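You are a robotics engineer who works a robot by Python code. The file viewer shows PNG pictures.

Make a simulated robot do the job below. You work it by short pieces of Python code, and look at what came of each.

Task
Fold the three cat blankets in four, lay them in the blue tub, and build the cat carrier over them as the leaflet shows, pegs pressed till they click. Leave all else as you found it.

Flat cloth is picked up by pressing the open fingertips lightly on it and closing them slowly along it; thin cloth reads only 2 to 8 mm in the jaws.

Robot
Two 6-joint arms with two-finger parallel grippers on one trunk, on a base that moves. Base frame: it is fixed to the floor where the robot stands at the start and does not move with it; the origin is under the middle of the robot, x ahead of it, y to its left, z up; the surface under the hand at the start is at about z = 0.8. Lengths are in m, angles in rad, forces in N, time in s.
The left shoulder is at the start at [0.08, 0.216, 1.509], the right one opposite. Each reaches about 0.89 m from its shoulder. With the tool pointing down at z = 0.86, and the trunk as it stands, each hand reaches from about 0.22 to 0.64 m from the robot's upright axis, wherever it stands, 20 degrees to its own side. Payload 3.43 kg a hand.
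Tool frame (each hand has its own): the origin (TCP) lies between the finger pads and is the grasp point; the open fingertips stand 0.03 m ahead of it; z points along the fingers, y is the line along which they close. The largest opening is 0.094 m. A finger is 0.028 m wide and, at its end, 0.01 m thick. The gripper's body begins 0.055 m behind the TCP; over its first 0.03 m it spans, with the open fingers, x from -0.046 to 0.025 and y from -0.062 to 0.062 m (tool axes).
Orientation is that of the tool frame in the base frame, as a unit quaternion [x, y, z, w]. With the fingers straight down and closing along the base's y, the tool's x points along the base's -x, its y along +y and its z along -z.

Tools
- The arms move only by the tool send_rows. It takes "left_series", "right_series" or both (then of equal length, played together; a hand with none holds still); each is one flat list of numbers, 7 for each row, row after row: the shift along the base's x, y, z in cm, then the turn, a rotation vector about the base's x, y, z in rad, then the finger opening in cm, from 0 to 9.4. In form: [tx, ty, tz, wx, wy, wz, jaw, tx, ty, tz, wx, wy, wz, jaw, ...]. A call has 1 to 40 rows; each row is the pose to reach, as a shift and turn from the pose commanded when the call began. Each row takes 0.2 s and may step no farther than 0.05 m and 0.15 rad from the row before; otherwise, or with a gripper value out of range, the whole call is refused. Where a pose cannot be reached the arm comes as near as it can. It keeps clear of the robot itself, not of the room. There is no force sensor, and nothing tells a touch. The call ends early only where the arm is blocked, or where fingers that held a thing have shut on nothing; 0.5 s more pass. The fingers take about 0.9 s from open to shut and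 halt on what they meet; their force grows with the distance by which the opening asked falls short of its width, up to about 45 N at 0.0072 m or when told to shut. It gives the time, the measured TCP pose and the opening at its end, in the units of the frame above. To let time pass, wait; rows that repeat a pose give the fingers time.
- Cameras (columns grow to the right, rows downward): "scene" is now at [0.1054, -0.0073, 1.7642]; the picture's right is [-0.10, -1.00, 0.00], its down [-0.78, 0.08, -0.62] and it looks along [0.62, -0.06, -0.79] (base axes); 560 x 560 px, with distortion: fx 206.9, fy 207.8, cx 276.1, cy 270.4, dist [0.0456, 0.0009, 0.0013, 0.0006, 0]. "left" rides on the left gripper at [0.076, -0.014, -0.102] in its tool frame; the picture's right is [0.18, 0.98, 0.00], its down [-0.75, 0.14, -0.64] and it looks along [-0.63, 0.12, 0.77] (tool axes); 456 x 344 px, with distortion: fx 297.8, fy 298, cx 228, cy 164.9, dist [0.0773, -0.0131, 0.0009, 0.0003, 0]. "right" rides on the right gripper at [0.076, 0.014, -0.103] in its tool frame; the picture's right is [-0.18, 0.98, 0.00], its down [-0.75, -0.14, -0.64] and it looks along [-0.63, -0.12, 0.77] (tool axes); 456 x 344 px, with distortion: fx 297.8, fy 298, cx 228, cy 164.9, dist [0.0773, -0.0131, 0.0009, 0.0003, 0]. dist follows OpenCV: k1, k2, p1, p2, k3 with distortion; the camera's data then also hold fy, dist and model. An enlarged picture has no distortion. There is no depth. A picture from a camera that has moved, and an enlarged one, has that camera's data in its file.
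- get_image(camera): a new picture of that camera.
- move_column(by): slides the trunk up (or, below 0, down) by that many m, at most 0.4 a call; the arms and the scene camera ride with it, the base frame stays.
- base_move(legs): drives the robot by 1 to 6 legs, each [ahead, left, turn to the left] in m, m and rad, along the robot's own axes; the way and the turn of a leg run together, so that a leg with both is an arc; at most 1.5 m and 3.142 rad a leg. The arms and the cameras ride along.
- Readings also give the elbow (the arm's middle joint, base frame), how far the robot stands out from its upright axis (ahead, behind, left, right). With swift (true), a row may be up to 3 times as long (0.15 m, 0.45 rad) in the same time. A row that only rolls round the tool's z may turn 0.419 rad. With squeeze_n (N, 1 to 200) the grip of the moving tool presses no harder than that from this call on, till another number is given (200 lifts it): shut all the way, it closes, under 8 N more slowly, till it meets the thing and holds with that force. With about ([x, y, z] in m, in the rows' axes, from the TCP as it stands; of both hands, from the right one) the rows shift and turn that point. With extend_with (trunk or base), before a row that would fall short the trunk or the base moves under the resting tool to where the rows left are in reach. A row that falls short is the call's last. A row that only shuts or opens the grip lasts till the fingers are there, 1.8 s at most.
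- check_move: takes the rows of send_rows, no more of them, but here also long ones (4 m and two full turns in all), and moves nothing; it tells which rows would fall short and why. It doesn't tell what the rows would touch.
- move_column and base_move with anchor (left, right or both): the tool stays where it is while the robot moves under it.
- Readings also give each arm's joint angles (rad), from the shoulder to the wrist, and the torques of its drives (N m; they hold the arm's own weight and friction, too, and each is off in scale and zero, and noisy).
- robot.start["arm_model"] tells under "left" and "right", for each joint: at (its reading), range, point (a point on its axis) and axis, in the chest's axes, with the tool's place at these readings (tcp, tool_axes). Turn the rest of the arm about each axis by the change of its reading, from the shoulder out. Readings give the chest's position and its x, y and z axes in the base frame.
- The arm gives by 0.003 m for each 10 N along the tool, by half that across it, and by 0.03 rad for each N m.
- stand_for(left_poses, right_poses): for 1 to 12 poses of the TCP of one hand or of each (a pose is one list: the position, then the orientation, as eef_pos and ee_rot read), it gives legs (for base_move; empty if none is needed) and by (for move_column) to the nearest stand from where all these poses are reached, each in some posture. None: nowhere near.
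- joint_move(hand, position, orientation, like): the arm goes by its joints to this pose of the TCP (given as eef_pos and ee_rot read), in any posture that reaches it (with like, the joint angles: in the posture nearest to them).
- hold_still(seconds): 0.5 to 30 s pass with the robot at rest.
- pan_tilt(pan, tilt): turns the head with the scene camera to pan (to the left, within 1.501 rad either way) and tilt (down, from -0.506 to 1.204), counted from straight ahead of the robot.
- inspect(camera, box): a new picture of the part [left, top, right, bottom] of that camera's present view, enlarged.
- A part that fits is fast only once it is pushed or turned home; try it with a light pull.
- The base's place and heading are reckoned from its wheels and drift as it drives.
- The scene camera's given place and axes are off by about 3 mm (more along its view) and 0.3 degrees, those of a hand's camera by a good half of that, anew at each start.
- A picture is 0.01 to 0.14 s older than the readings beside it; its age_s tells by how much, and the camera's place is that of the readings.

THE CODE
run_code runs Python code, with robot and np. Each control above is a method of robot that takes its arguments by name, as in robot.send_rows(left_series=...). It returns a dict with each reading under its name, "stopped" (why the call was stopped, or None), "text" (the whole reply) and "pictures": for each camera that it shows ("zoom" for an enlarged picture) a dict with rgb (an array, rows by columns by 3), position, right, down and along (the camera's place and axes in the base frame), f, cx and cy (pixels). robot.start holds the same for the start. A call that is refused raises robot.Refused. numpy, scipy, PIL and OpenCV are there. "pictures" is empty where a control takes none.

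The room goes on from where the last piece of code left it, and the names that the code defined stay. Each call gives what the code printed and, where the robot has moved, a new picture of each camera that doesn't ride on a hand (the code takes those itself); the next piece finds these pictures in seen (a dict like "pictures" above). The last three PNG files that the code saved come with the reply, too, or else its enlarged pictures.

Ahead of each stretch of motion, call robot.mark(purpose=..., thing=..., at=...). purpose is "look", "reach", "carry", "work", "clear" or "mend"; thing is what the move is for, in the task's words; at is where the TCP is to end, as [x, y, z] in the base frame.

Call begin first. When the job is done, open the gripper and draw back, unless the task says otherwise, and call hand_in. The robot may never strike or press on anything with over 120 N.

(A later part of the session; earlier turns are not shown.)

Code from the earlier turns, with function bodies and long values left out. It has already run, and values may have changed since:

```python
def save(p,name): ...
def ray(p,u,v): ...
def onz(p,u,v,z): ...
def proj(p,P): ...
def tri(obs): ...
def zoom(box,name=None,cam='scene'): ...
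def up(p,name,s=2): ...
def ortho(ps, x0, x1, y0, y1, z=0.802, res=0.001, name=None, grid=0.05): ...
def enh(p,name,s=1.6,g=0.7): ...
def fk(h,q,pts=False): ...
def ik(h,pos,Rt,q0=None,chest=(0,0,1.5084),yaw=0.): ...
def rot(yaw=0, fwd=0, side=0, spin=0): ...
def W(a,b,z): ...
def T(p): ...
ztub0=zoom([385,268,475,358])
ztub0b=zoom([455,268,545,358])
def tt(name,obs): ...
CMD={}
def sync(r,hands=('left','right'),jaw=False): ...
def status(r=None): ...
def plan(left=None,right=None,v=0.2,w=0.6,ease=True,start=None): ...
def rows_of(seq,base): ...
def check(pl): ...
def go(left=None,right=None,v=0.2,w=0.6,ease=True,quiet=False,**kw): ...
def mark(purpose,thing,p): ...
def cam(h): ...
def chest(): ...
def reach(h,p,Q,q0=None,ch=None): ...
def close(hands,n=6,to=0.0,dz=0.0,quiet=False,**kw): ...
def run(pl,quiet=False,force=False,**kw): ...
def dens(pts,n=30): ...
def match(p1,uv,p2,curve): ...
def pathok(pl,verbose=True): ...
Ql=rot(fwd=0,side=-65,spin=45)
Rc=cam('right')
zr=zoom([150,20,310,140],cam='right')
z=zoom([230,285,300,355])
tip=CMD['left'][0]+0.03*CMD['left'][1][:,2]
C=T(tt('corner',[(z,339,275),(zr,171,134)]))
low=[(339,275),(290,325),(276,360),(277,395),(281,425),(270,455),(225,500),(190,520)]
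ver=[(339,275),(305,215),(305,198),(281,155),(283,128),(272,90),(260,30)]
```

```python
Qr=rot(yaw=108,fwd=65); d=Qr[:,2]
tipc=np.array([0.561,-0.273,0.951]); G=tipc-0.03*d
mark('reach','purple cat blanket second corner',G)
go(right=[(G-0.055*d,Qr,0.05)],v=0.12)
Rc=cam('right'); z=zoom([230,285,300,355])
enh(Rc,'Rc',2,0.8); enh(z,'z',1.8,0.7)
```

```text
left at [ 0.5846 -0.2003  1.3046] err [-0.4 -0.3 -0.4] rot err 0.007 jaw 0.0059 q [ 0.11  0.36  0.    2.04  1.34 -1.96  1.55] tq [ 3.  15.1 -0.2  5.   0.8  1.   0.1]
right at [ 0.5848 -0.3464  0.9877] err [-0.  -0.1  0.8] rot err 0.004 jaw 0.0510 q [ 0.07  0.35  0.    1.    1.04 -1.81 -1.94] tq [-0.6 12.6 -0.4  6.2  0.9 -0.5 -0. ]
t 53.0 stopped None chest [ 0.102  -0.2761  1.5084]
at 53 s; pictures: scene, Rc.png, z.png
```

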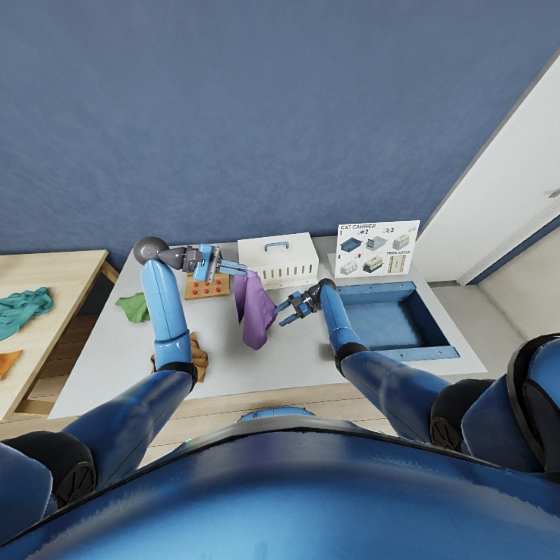

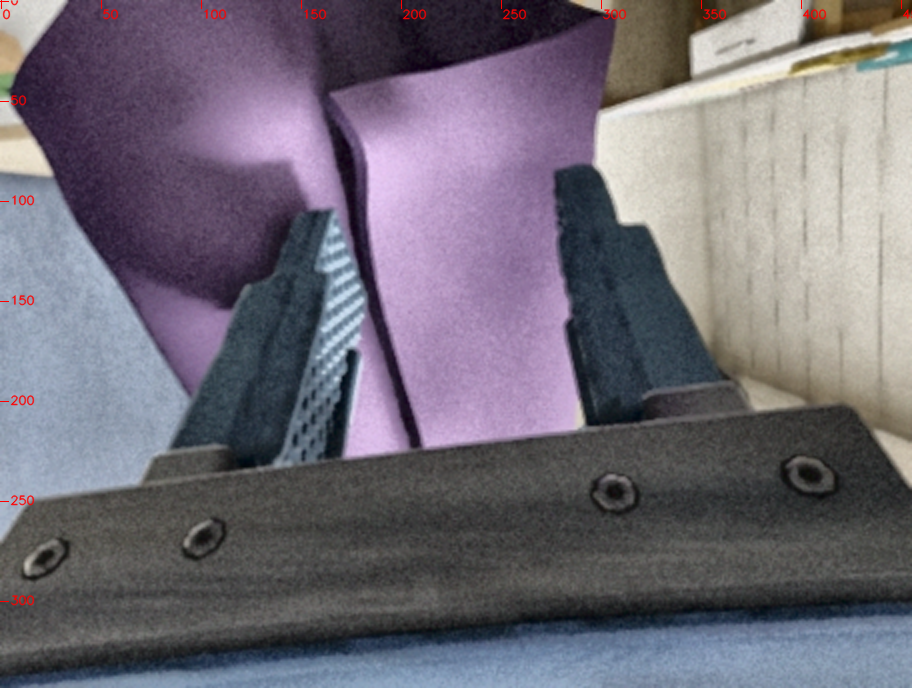

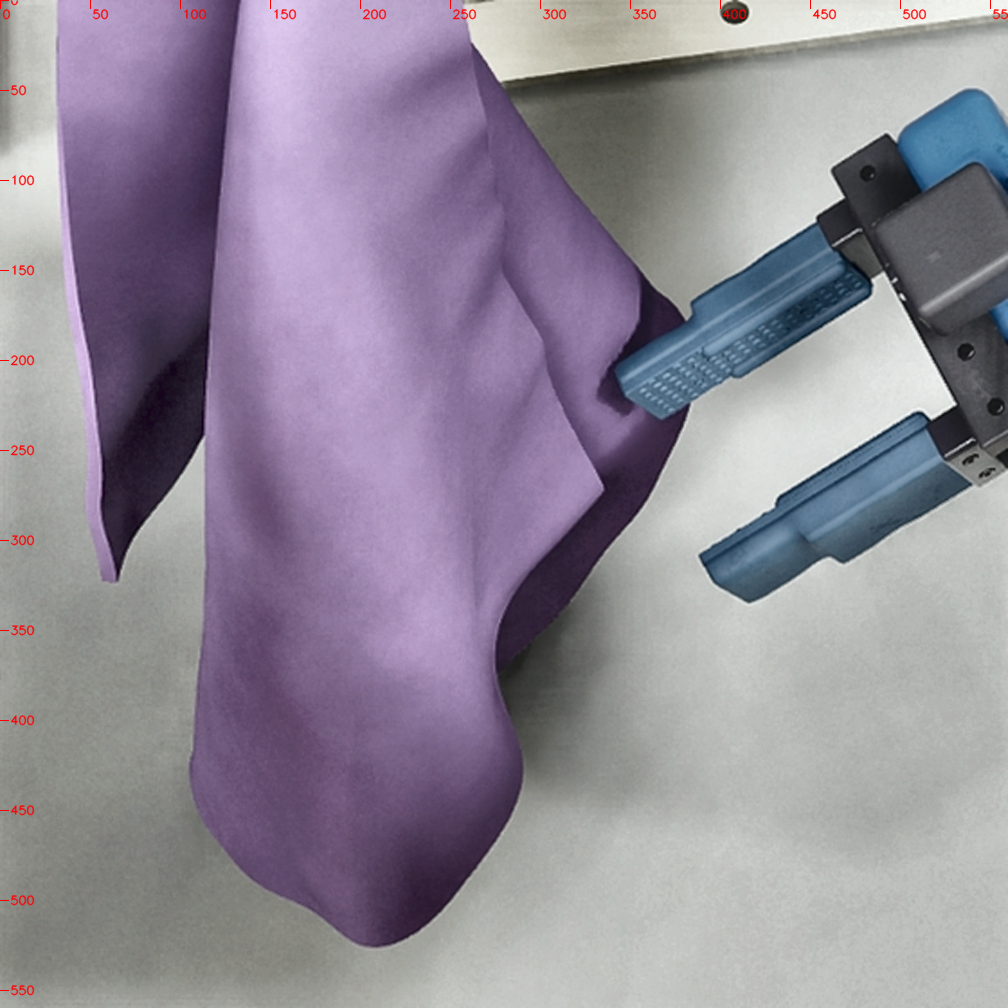

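```python
C=T(tt('corner',[(z,335,272),(Rc,167,46)]))
def intool(h,P): return CMD[h][1].T@(np.array(P)-CMD[h][0])
print(intool('right',C))
print(match(Rc,(180,110),z,[(335,272),(302,215),(300,188),(278,150)]), intool('right',match(Rc,(180,110),z,[(335,272),(302,215),(300,188),(278,150)])[0]))
G=G+np.array([0.002,0,-0.003])
go(right=[(G,Qr,0.05)],v=0.06)
Rc=cam('right'); z=zoom([230,285,300,355])
enh(Rc,'Rc',2,0.8); enh(z,'z',1.8,0.7)
```

```text
corner T [ 0.5973 -0.3014  0.9355] [0.0016, 0.0016]
[ 0.0302 -0.0258  0.0569]
(array([ 0.5983, -0.2928,  0.9694]), 0.0001, array([316.7931, 240.5517])) [-0.0038 -0.0294  0.0497]
left at [ 0.5851 -0.2003  1.305 ] err [ 0.1 -0.3  0. ] rot err 0.007 jaw 0.0059 q [ 0.11  0.36  0.    2.04  1.34 -1.96  1.55] tq [ 2.6 14.   0.1  5.2  0.7  1.   0. ]
right at [ 0.5715 -0.299   0.9607] err [ 0.1 -0.1  0. ] rot err 0.006 jaw 0.0481 q [-0.03  0.34  0.    0.92  1.07 -1.68 -1.96] tq [-1.7 12.9 -0.4  6.3  0.9 -0.4 -0.1]
t 58.6 stopped None chest [ 0.1022 -0.276   1.5084]
at 59 s; pictures: scene, Rc.png, z.png
```

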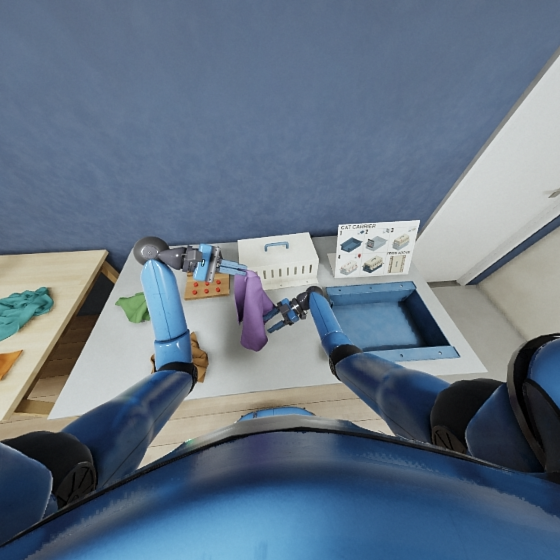

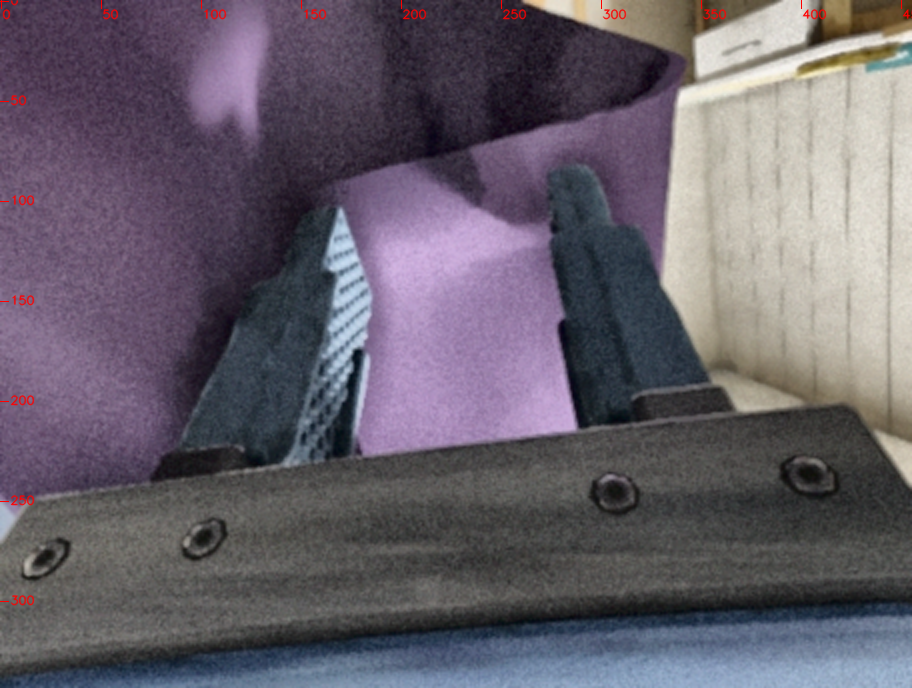

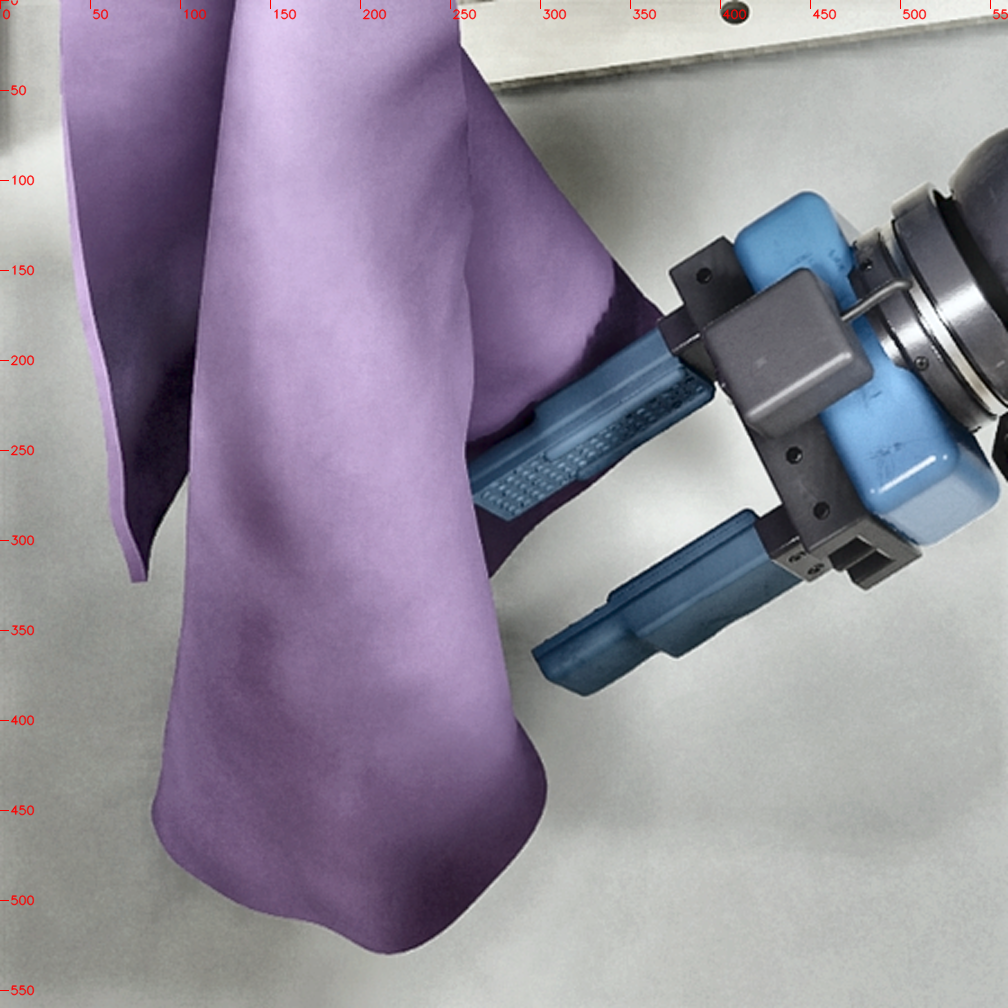

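```python
mark('mend','purple cat blanket second corner',G)
ydir=Qr[:,1]
go(right=[(G-0.03*d-0.009*ydir,Qr,0.066)],v=0.06)
Rc=cam('right'); z=zoom([230,285,300,355])
enh(Rc,'Rc',2,0.8); enh(z,'z',1.8,0.7)
```

```text
left at [ 0.5851 -0.2002  1.305 ] err [ 0.1 -0.2  0. ] rot err 0.007 jaw 0.0059 q [ 0.11  0.36  0.    2.04  1.34 -1.96  1.55] tq [ 2.6 14.3 -0.2  5.2  0.7  1.   0. ]
right at [ 0.5887 -0.322   0.9736] err [ 0.3 -0.1  0.2] rot err 0.005 jaw 0.0656 q [ 0.02  0.38  0.    0.9   1.05 -1.73 -1.97] tq [-1.4 13.6 -1.   5.9  0.9 -0.4 -0. ]
t 60.4 stopped None chest [ 0.102  -0.2759  1.5084]
at 61 s; pictures: scene, Rc.png, z.png
```

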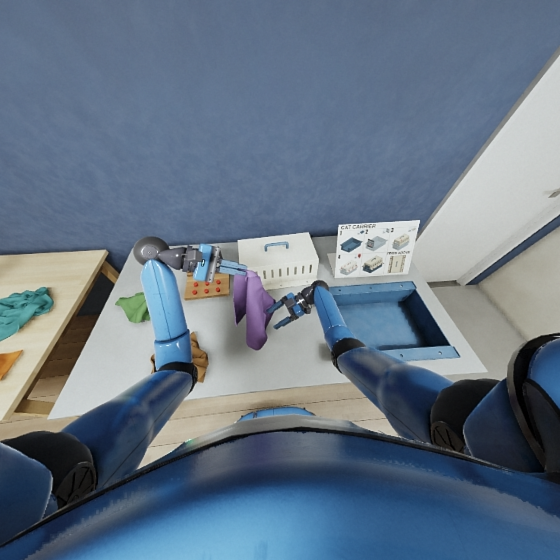

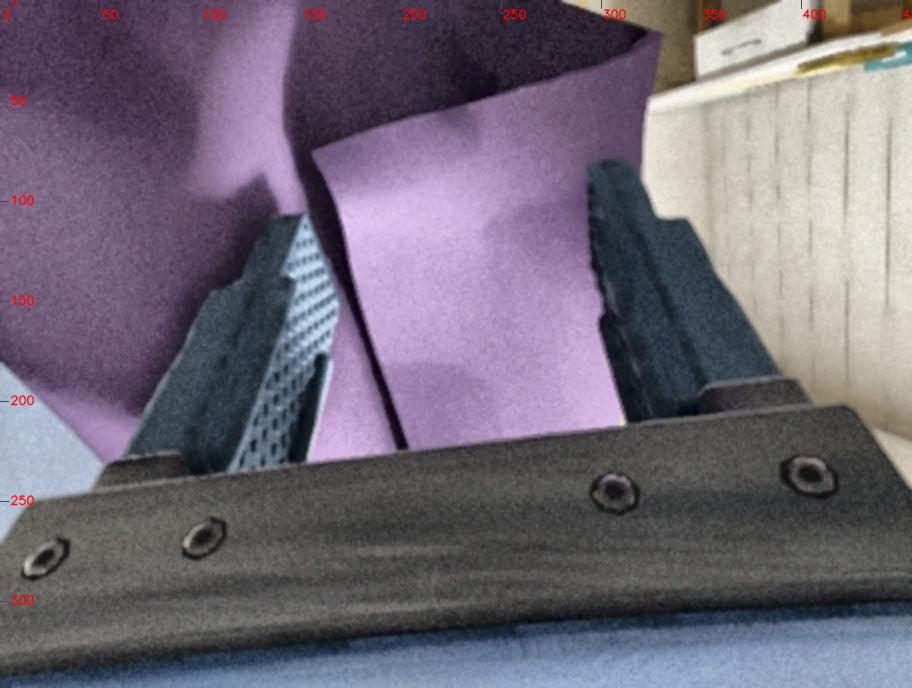

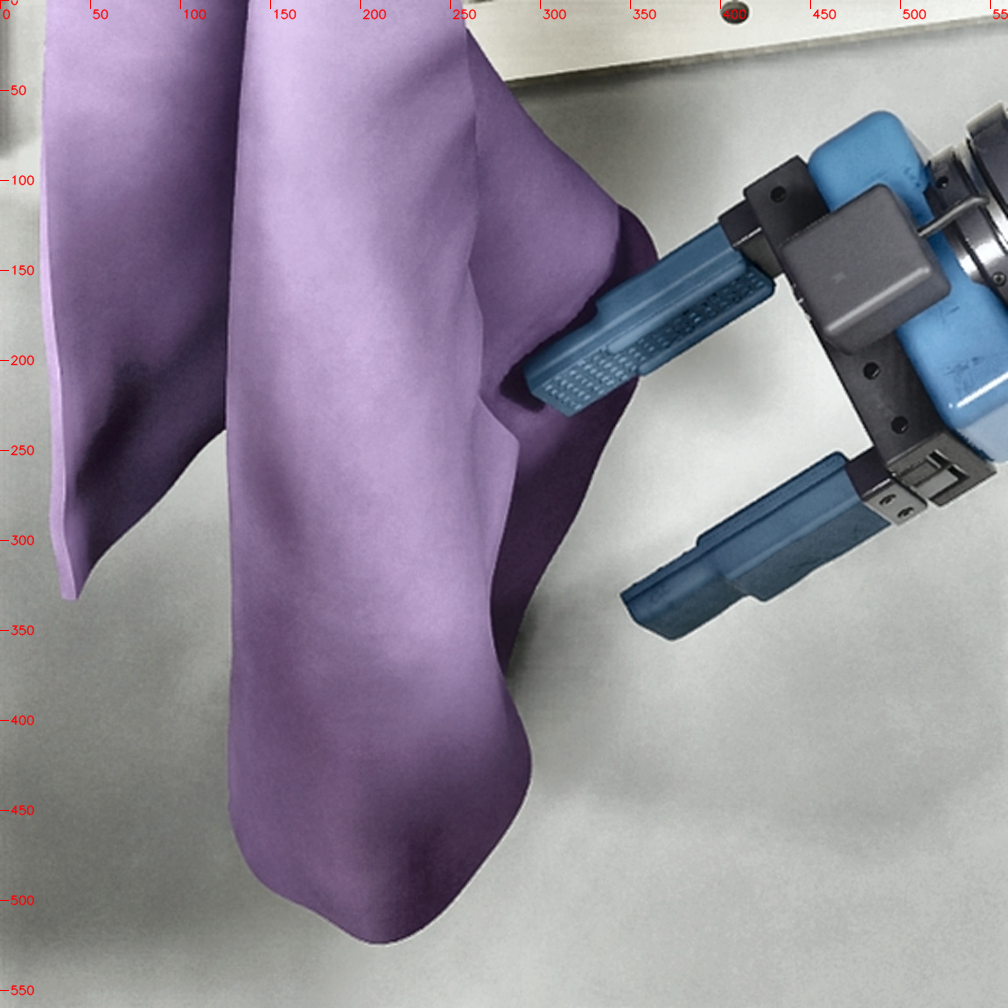

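```python
Rc=cam('right'); z=zoom([230,285,300,355])
enh(Rc,'Rc',2,0.8); enh(z,'z',1.8,0.7)
```

```text
at 62 s; pictures: Rc.png, z.png
```

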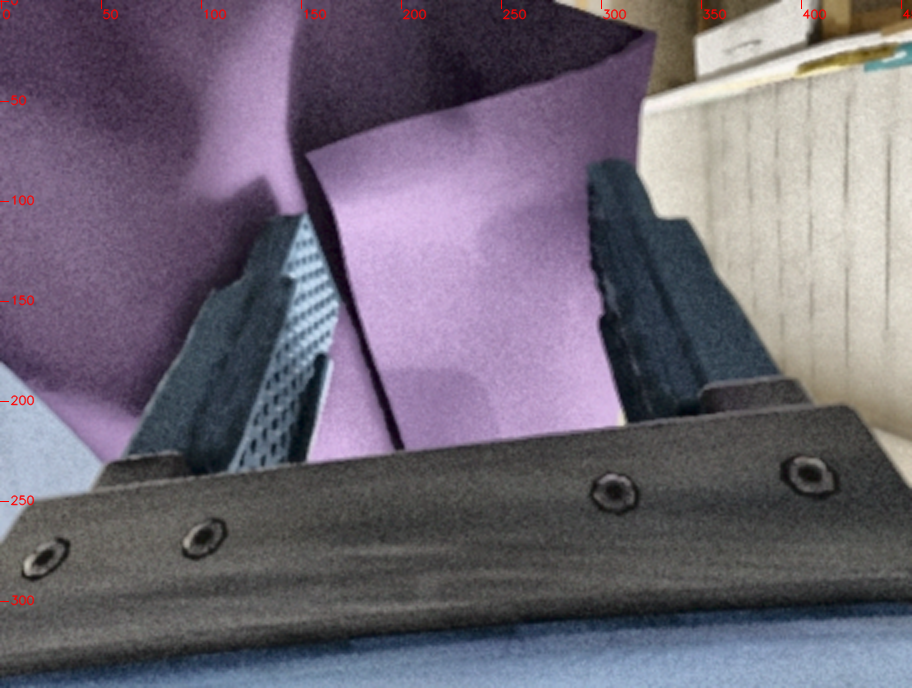

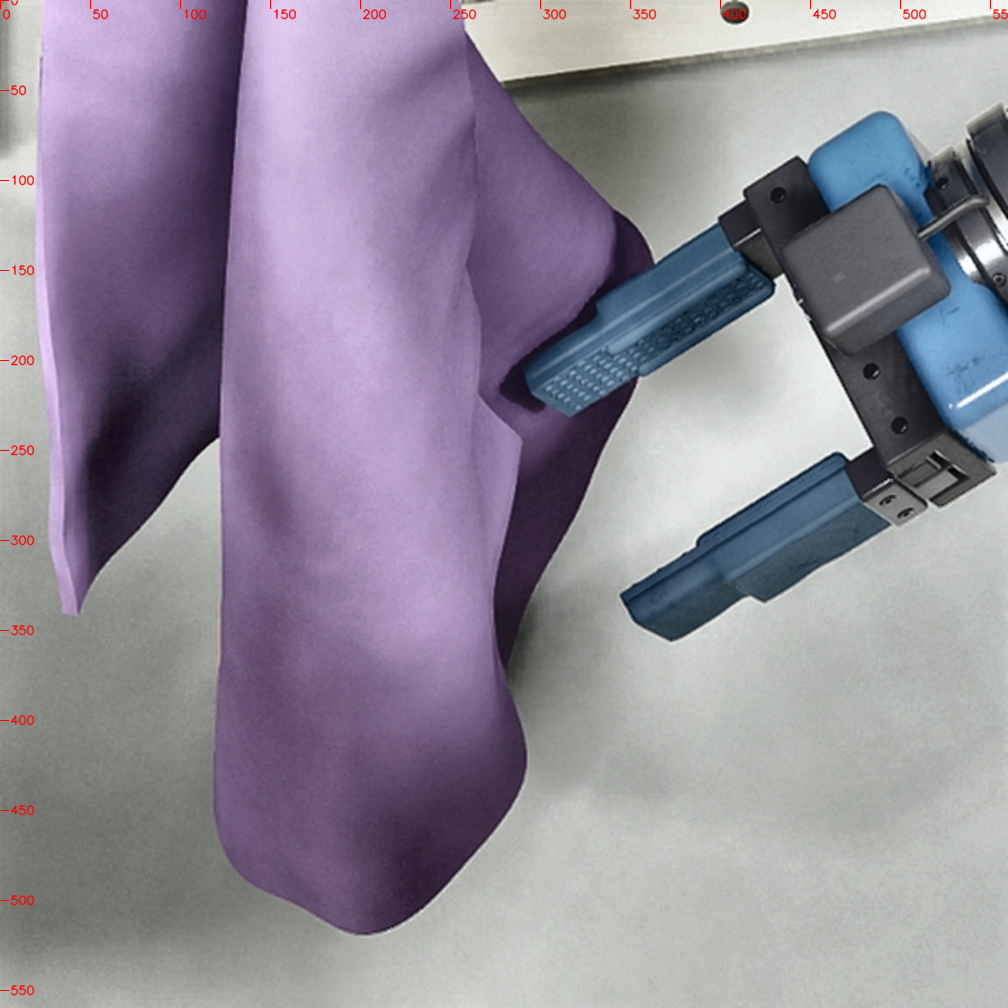

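```python
C=T(tt('corner',[(z,289,245),(Rc,153,76)])); print(intool('right',C))
low=[(289,245),(283,280),(275,320),(276,360),(289,400),(291,430),(270,465),(225,512)]
for uv in [(180,66),(210,58),(240,50),(270,41),(300,30)]:
    b=match(Rc,uv,z,low); print('low',uv,b[0],intool('right',b[0]))
ver=[(289,245),(264,218),(267,178),(259,150),(264,110),(258,30)]
for uv in [(167,100),(174,130),(184,170),(197,215)]:
    b=match(Rc,uv,z,ver); print('ver',uv,b[0],intool('right',b[0]),b[1])
for yw in (120,130,140):
    for fw in (50,60):
        q,e=reach('right',(0.595,-0.29,0.965),rot(yaw=yw,fwd=fw)); print(yw,fw,np.round(q,2),'%.3f'%e)
```

```text
corner T [ 0.6133 -0.278   0.9355] [0.0004, 0.0004]
[ 0.0199 -0.0373  0.0469]
low (180, 66) [ 0.5978 -0.274   0.9321] [ 0.0194 -0.0238  0.0561]
low (210, 58) [ 0.5799 -0.2693  0.9299] [ 0.0171 -0.0082  0.0661]
low (240, 50) [ 0.561  -0.2672  0.9279] [0.0156 0.0091 0.0741]
low (270, 41) [ 0.5432 -0.2694  0.926 ] [0.0159 0.0267 0.0779]
low (300, 30) [ 0.5256 -0.2723  0.9232] [0.0173 0.0444 0.0815]
ver (167, 100) [ 0.6086 -0.2772  0.9483] [ 0.0073 -0.033   0.0435] 0.0
ver (174, 130) [ 0.6082 -0.2715  0.9654] [-0.0104 -0.0345  0.0413] 0.0
ver (184, 170) [ 0.6074 -0.2671  0.9907] [-0.0353 -0.035   0.0346] 0.0001
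ver (197, 215) [ 0.6052 -0.2693  1.0202] [-0.0614 -0.0323  0.0208] 0.0001
120 50 [-0.13  0.46  0.    0.9   0.8  -1.72 -1.99] 0.000
120 60 [-0.09  0.56  0.    0.63  0.92 -1.72 -2.12] 0.000
130 50 [-0.15  0.57  0.    0.71  0.73 -1.77 -2.15] 0.000
130 60 [-0.12  0.78  0.    0.22  0.82 -1.68 -2.35] 0.005
140 50 [-0.18  0.74  0.    0.4   0.64 -1.74 -2.35] 0.000
140 60 [-0.15  0.8   0.    0.22  0.73 -1.73 -2.42] 0.018
at 62 s; pictures: none, as the robot has not moved
```

```python
Qr=rot(yaw=126,fwd=54); d=Qr[:,2]; ydir=Qr[:,1]
tipc=np.array([0.571,-0.258,0.943]); G=tipc-0.03*d
go(right=[(G-0.045*d-0.003*ydir,Qr,0.07)],v=0.06,w=0.4)
Rc=cam('right'); z=zoom([230,285,300,355])
enh(Rc,'Rc',2,0.8); enh(z,'z',1.8,0.7)
```

```text
left at [ 0.5853 -0.2     1.3049] err [ 0.3 -0.  -0.1] rot err 0.007 jaw 0.0059 q [ 0.11  0.36  0.    2.04  1.34 -1.96  1.55] tq [ 2.5 14.5  0.   5.   0.7  1.   0. ]
right at [ 0.6086 -0.3046  0.9875] err [-0.5  0.7  0.4] rot err 0.003 jaw 0.0686 q [-0.1   0.58  0.    0.74  0.81 -1.82 -2.1 ] tq [-1.  16.  -1.   6.5  0.8 -0.6 -0.1]
t 63.9 stopped None chest [ 0.1023 -0.2758  1.5084]
at 64 s; pictures: scene, Rc.png, z.png
```

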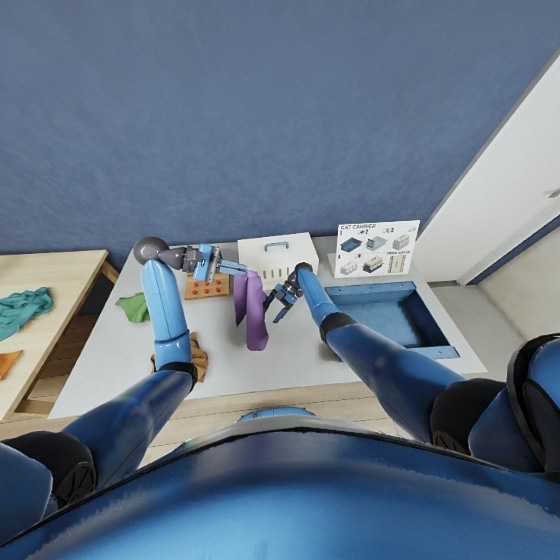

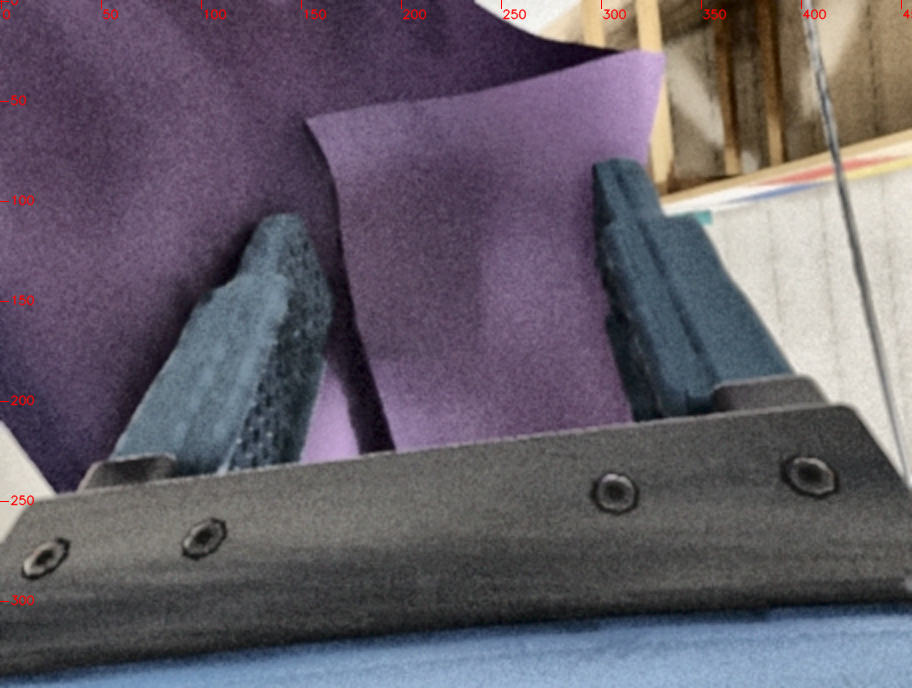

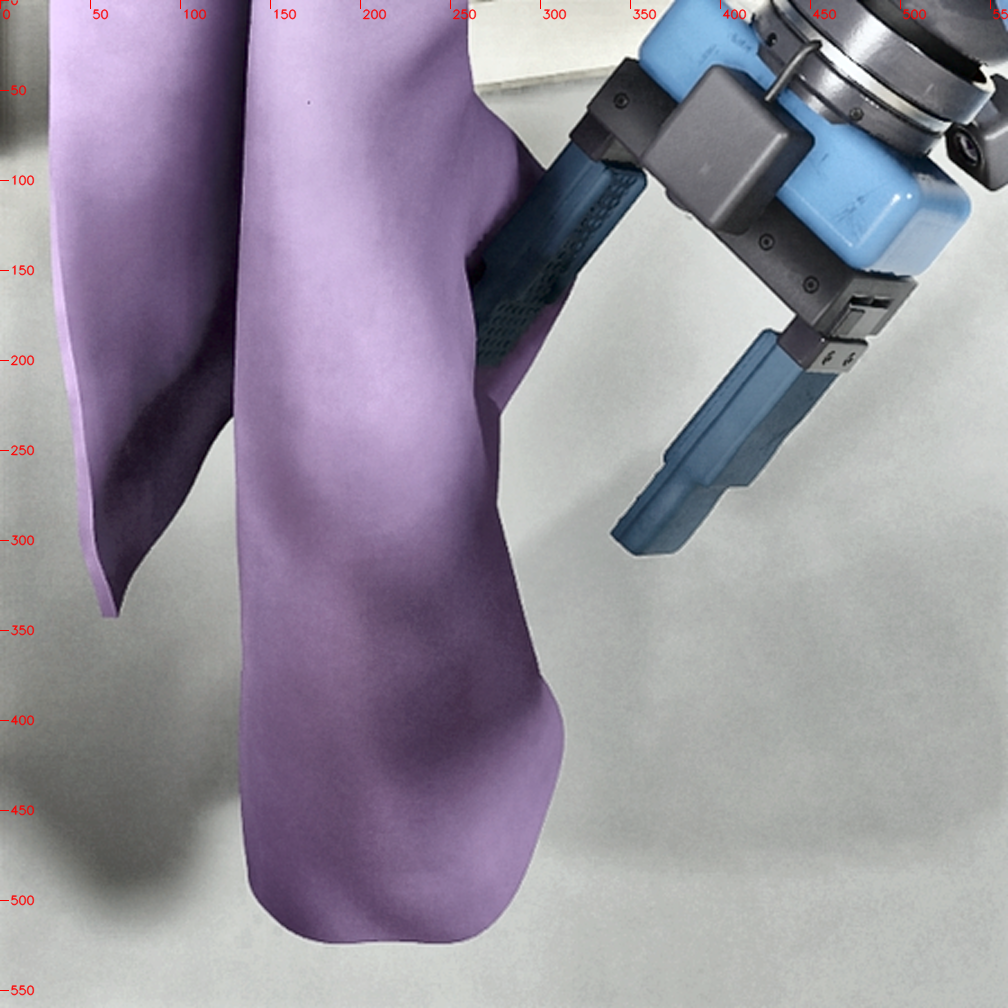

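```python
C=T(tt('corner',[(z,278,226),(Rc,153,59)])); print(intool('right',C))
go(right=[(G+0.004*d-0.003*ydir,Qr,0.07)],v=0.06,w=0.4)
Rc=cam('right'); z=zoom([230,285,300,355])
enh(Rc,'Rc',2,0.8); enh(z,'z',1.8,0.7)
```

```text
corner T [ 0.6242 -0.2727  0.9385] [0.0002, 0.0002]
[ 0.029  -0.0314  0.0427]
left at [ 0.5851 -0.2002  1.305 ] err [ 0.1 -0.2  0. ] rot err 0.007 jaw 0.0059 q [ 0.11  0.36  0.    2.04  1.34 -1.96  1.55] tq [ 2.7 14.3  0.1  5.2  0.8  1.   0. ]
right at [ 0.5861 -0.273   0.9581] err [ 0.3  0.2 -0.2] rot err 0.003 jaw 0.0686 q [-0.16  0.55  0.    0.69  0.82 -1.72 -2.12] tq [-1.6 15.3 -0.9  6.1  0.8 -0.6 -0. ]
t 66.5 stopped None chest [ 0.102  -0.2759  1.5084]
at 67 s; pictures: scene, Rc.png, z.png
```

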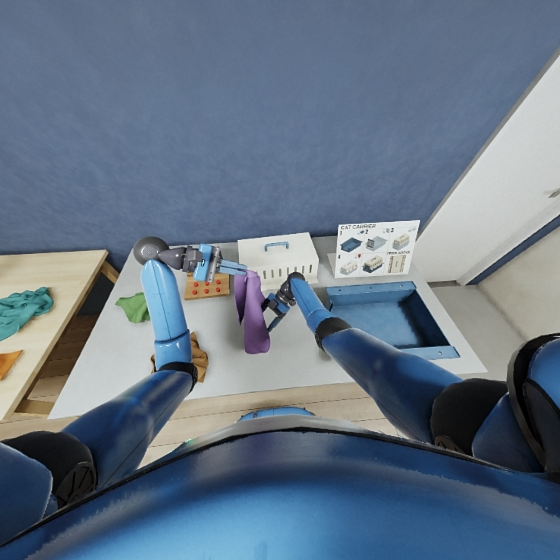

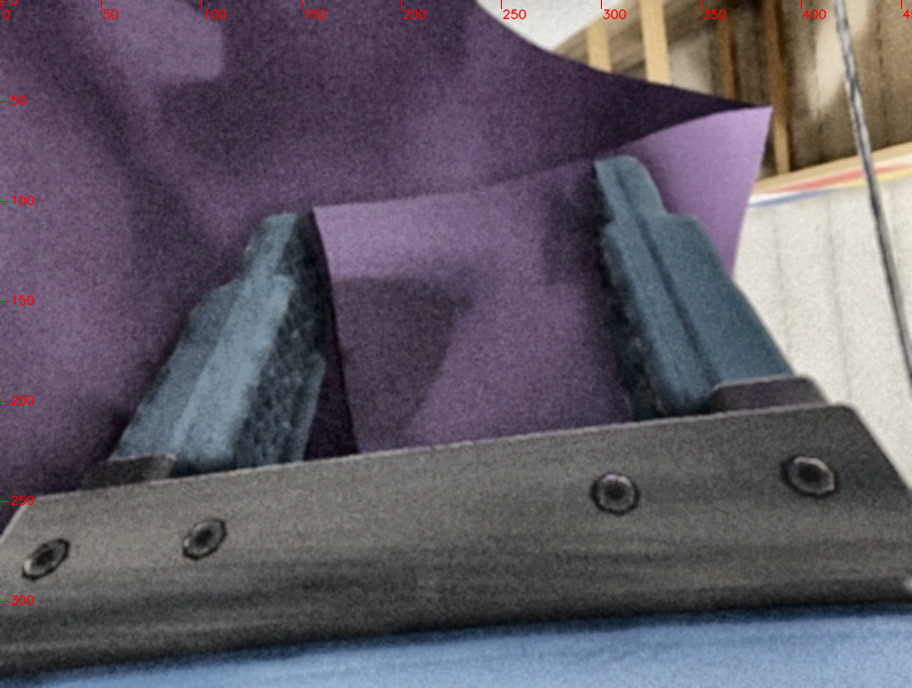

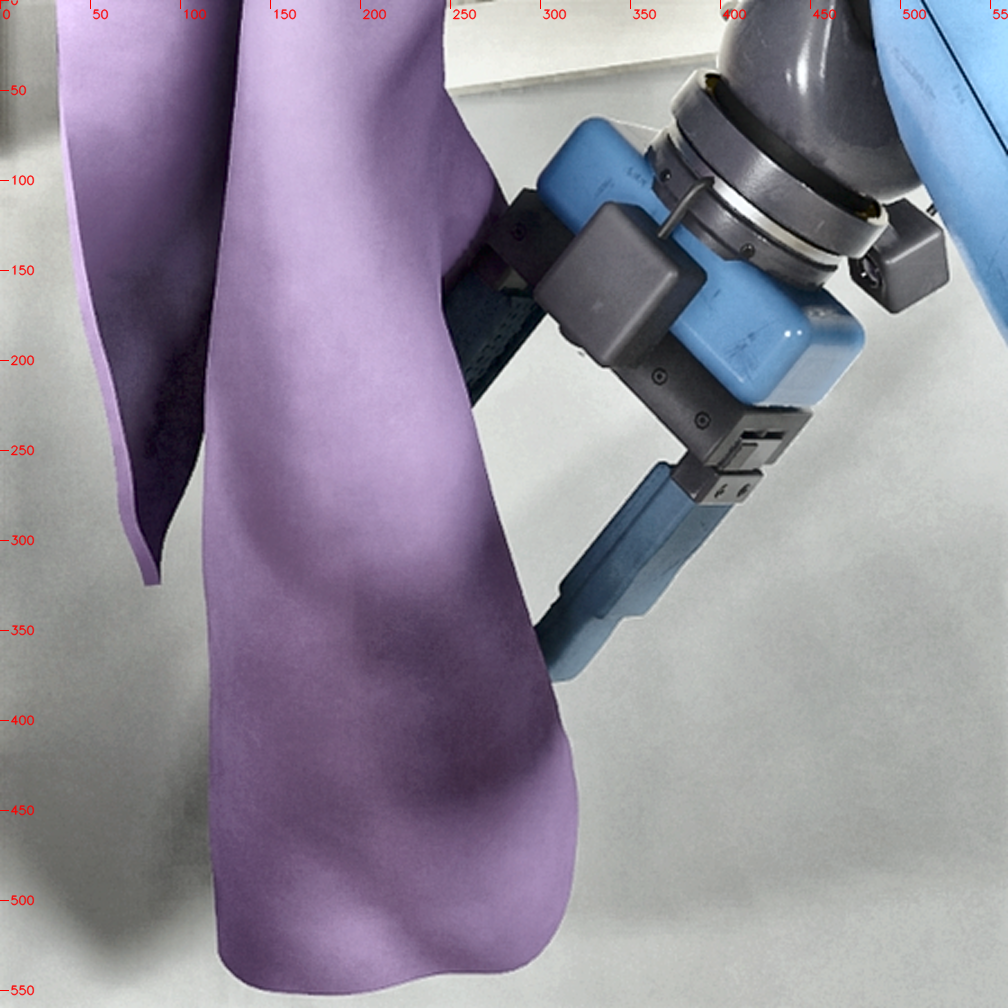

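```python
p0=CMD['right'][0]
pl={'right':[[p0+0.010*d*min(1,(i+1)/5)+0.003*ydir*min(1,(i+1)/5),Qr,max(0,0.07*(1-(i+1)/7))] for i in range(9)]}
run(pl)
Rc=cam('right'); z=zoom([230,285,300,355])
enh(Rc,'Rc',2,0.8); enh(z,'z',1.8,0.7)
```

```text
left at [ 0.5852 -0.2002  1.3049] err [ 0.2 -0.2 -0.1] rot err 0.007 jaw 0.0059 q [ 0.11  0.36  0.    2.04  1.34 -1.96  1.55] tq [ 2.6 14.3  0.1  5.   0.8  1.   0. ]
right at [ 0.5784 -0.2683  0.9525] err [-0.2  0.1  0.1] rot err 0.004 jaw 0.0027 q [-0.18  0.53  0.    0.7   0.83 -1.71 -2.11] tq [-1.  15.6 -1.   5.7  0.7 -0.6 -0.1]
t 78.8 stopped None chest [ 0.1021 -0.2759  1.5084]
at 79 s; pictures: scene, Rc.png, z.png
```

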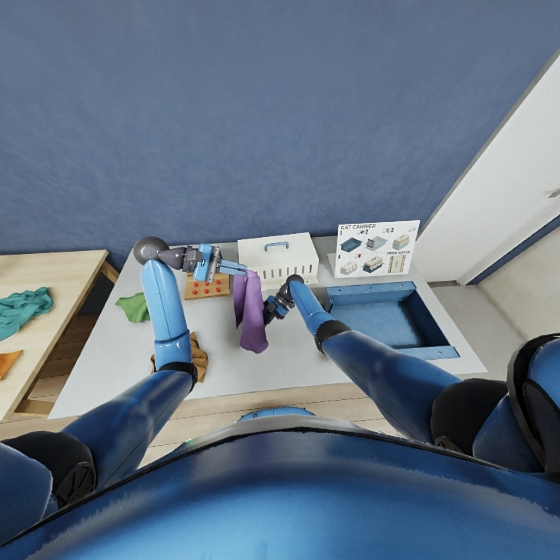

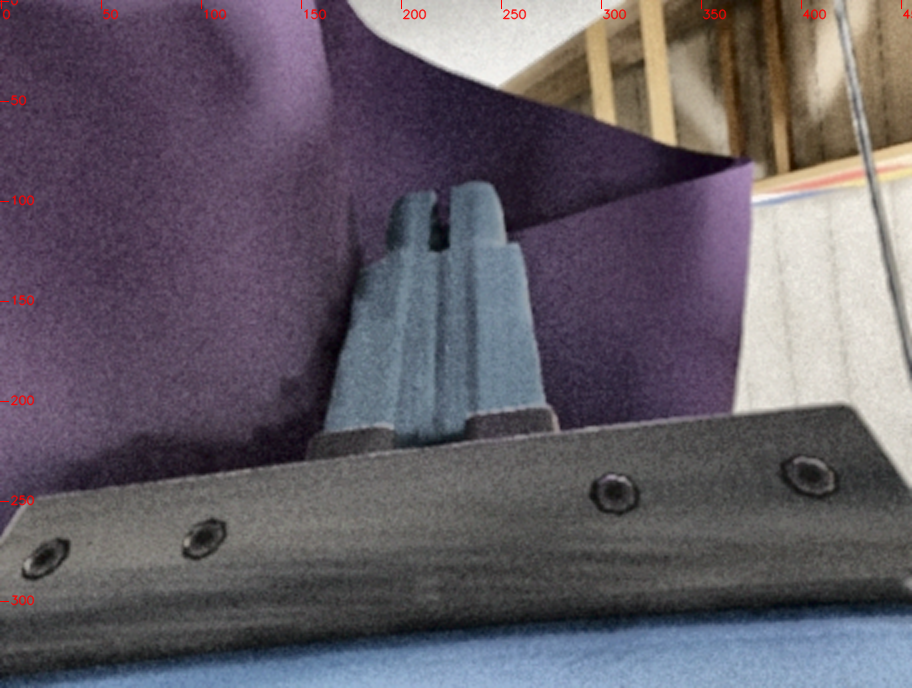

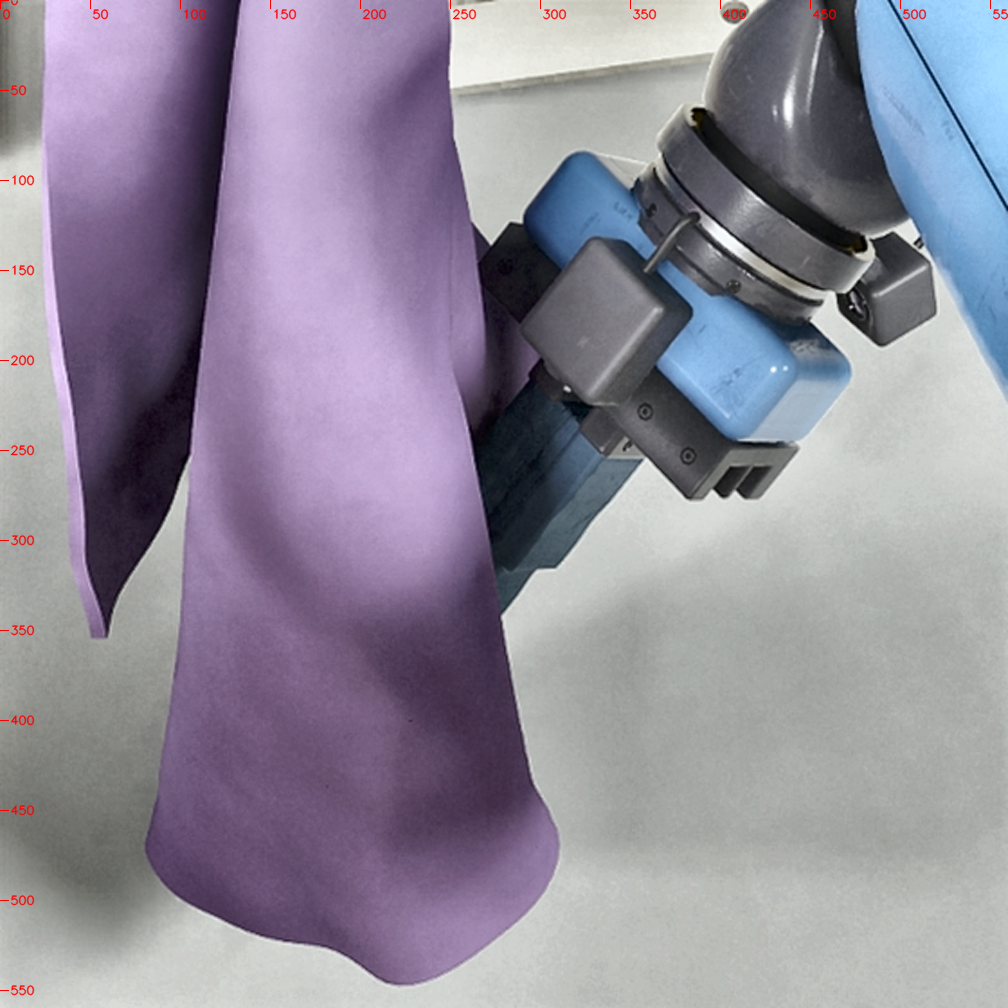

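```python
def tipof(h): return CMD[h][0]+0.03*CMD[h][1][:,2]
def wp(tip,Q,j=0.0,v=None): return (np.array(tip,float)-0.03*Q[:,2],Q,j,v)
print(tipof('left'),tipof('right'),np.linalg.norm(tipof('left')-tipof('right')))
L=[wp((0.60,-0.18,1.27),rot(fwd=10,side=-60,spin=60)),wp((0.65,-0.13,1.25),rot(fwd=25,side=-48,spin=80)),wp((0.69,-0.112,1.21),rot(fwd=30,side=-38,spin=90))]
Rr=[wp((0.575,-0.32,0.965),rot(yaw=108,fwd=45)),wp((0.63,-0.43,1.085),rot(fwd=20,side=25,spin=92)),wp((0.69,-0.458,1.21),rot(fwd=40,side=5,spin=90))]
pl=plan(L,Rr,v=0.14,w=0.5); pathok(pl)
def spacing(pl): return np.round([np.linalg.norm(a[0]+0.03*a[1][:,2]-b[0]-0.03*b[1][:,2]) for a,b in zip(pl['left'],pl['right'])],3)
print(spacing(pl))
mark('work','purple cat blanket',(0.69,-0.458,1.21))
run(pl)
z=zoom([180,230,360,410]); enh(z,'z',1.8,0.7)
```

```text
[ 0.585  -0.2272  1.2923] [ 0.5643 -0.2488  0.9348] 0.3588003202877769
left 18 worst 0.0000 end [ 0.18  0.31  0.    2.04  0.68 -1.77  1.91] min [ 0.12  0.3   0.    2.04  0.68 -1.96  1.55] max [ 0.24  0.36  0.    2.13  1.33 -1.77  1.91]
right 18 worst 0.0000 end [-0.05  0.26  0.    2.2   0.04 -1.75 -1.47] min [-0.17  0.11  0.    0.76  0.04 -1.77 -2.09] max [ 0.1   0.5   0.    2.2   0.82 -1.72 -1.45]
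[0.356 0.35  0.343 0.339 0.336 0.335 0.336 0.338 0.34  0.342 0.343 0.343 0.341 0.341 0.341 0.343 0.345 0.346]
left at [ 0.6746 -0.096   1.2301] err [-0.4  0.  -0.4] rot err 0.003 jaw 0.0059 q [ 0.18  0.3   0.    2.04  0.68 -1.77  1.92] tq [ 2.8 14.5 -0.   5.7  0.4  0.9  0. ]
right at [ 0.6704 -0.4599  1.2334] err [-0.3  0.1  0.5] rot err 0.006 jaw 0.0027 q [-0.05  0.26  0.    2.2   0.04 -1.76 -1.46] tq [-1.  11.8 -0.6  6.8  0.   0.8 -0.1]
t 83.5 stopped None chest [ 0.1019 -0.2761  1.5084]
at 84 s; pictures: scene, z.png
```

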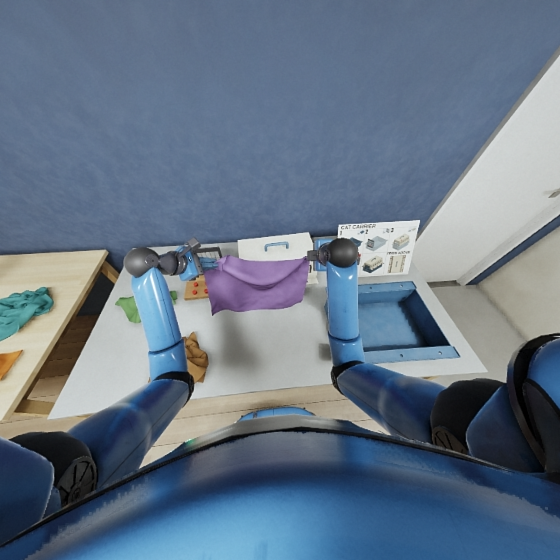

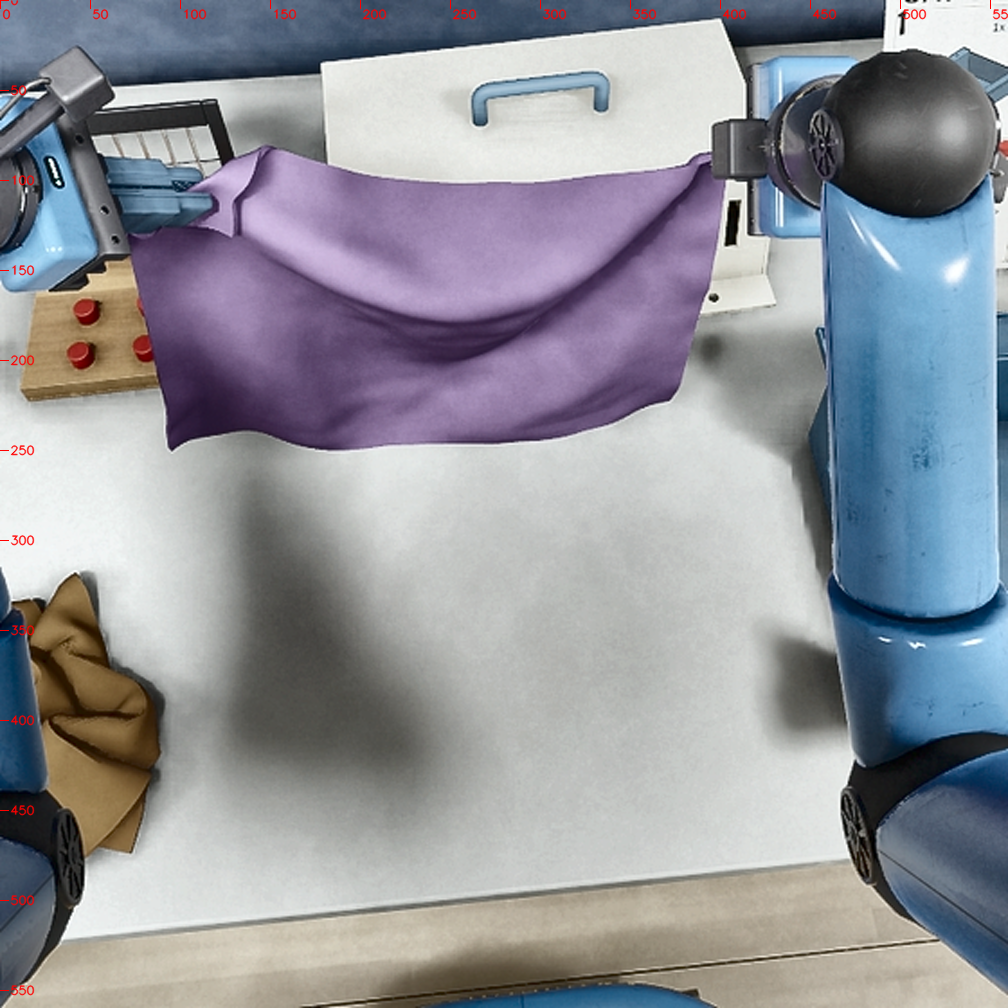

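```python
def ona(p,u,v,a):
    o,d=ray(p,u,v); o=T(o); d=T(d); return o+d*(a-o[0])/d[0]
z=zoom([195,225,325,355]); enh(z,'z',1.8,0.7)
zz_=zoom([180,230,360,410])
for uv in [(95,250),(372,222),(230,247),(260,102),(148,82),(392,86),(130,130),(73,131)]: print(uv,ona(zz_,*uv,0.69))
Lc=cam('left'); Rc=cam('right'); enh(Lc,'Lc',1.6,0.8); enh(Rc,'Rc',1.6,0.8)
```

```text
(95, 250) [ 0.69   -0.0243  0.8938]
(372, 222) [ 0.69   -0.4393  0.9087]
(230, 247) [ 0.69   -0.2225  0.868 ]
(260, 102) [ 0.69   -0.2843  1.2031]
(148, 82) [ 0.69   -0.1665  1.2489]
(392, 86) [ 0.69   -0.4348  1.2145]
(130, 130) [ 0.69   -0.1315  1.1699]
(73, 131) [ 0.69   -0.0678  1.1757]
at 88 s; pictures: z.png, Lc.png, Rc.png
```

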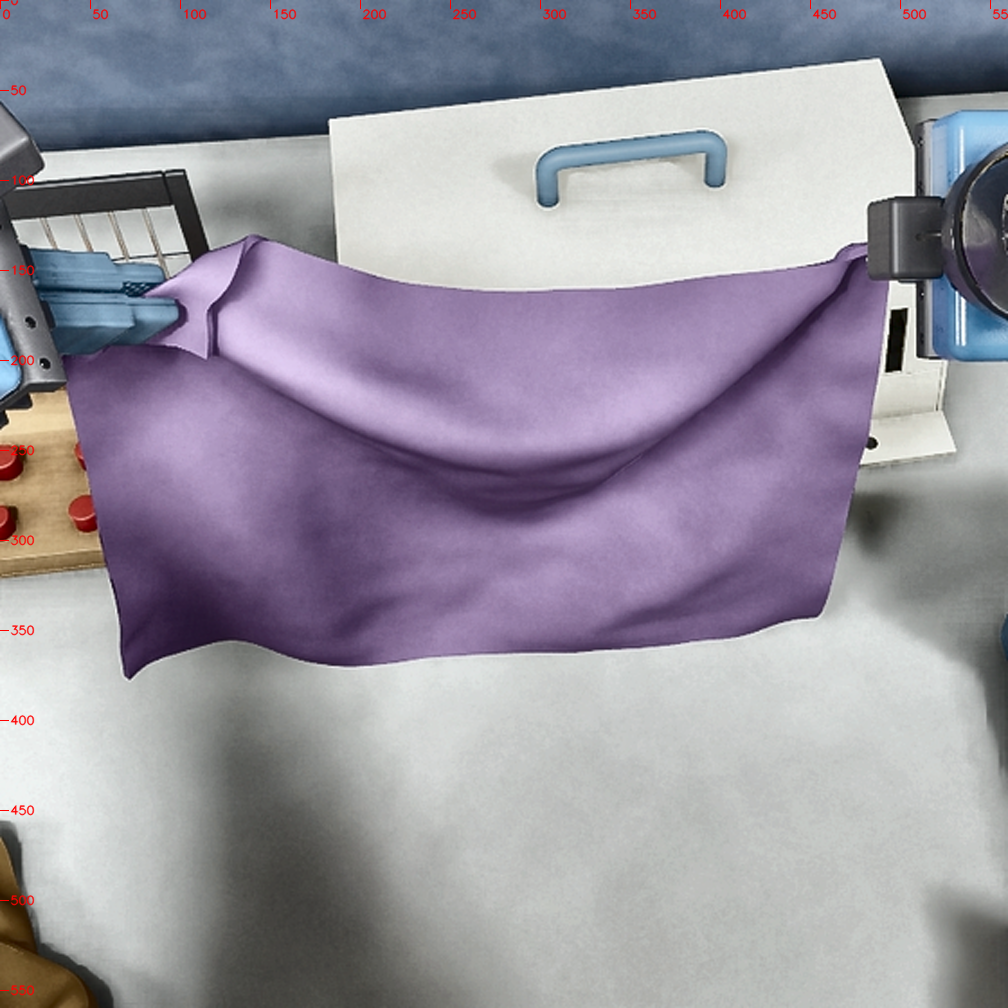

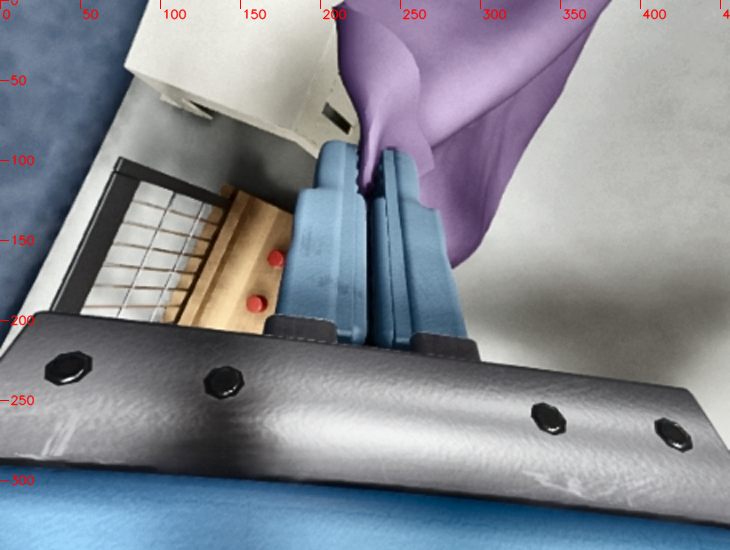

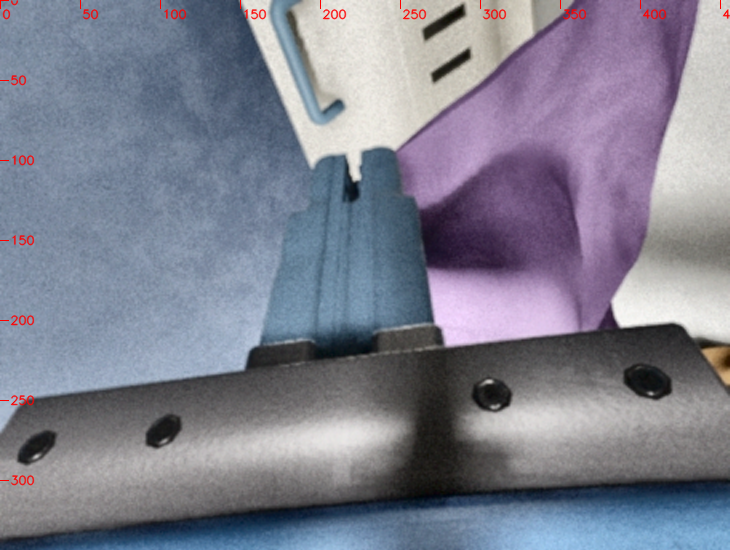

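```python
ztub1=zoom([345,275,465,395]); enh(ztub1,'t1',1.8,0.8); enh(ztub0,'t0',1.8,0.8); enh(ztub0b,'t0b',1.8,0.8)
```

```text
at 88 s; pictures: t1.png, t0.png, t0b.png
```

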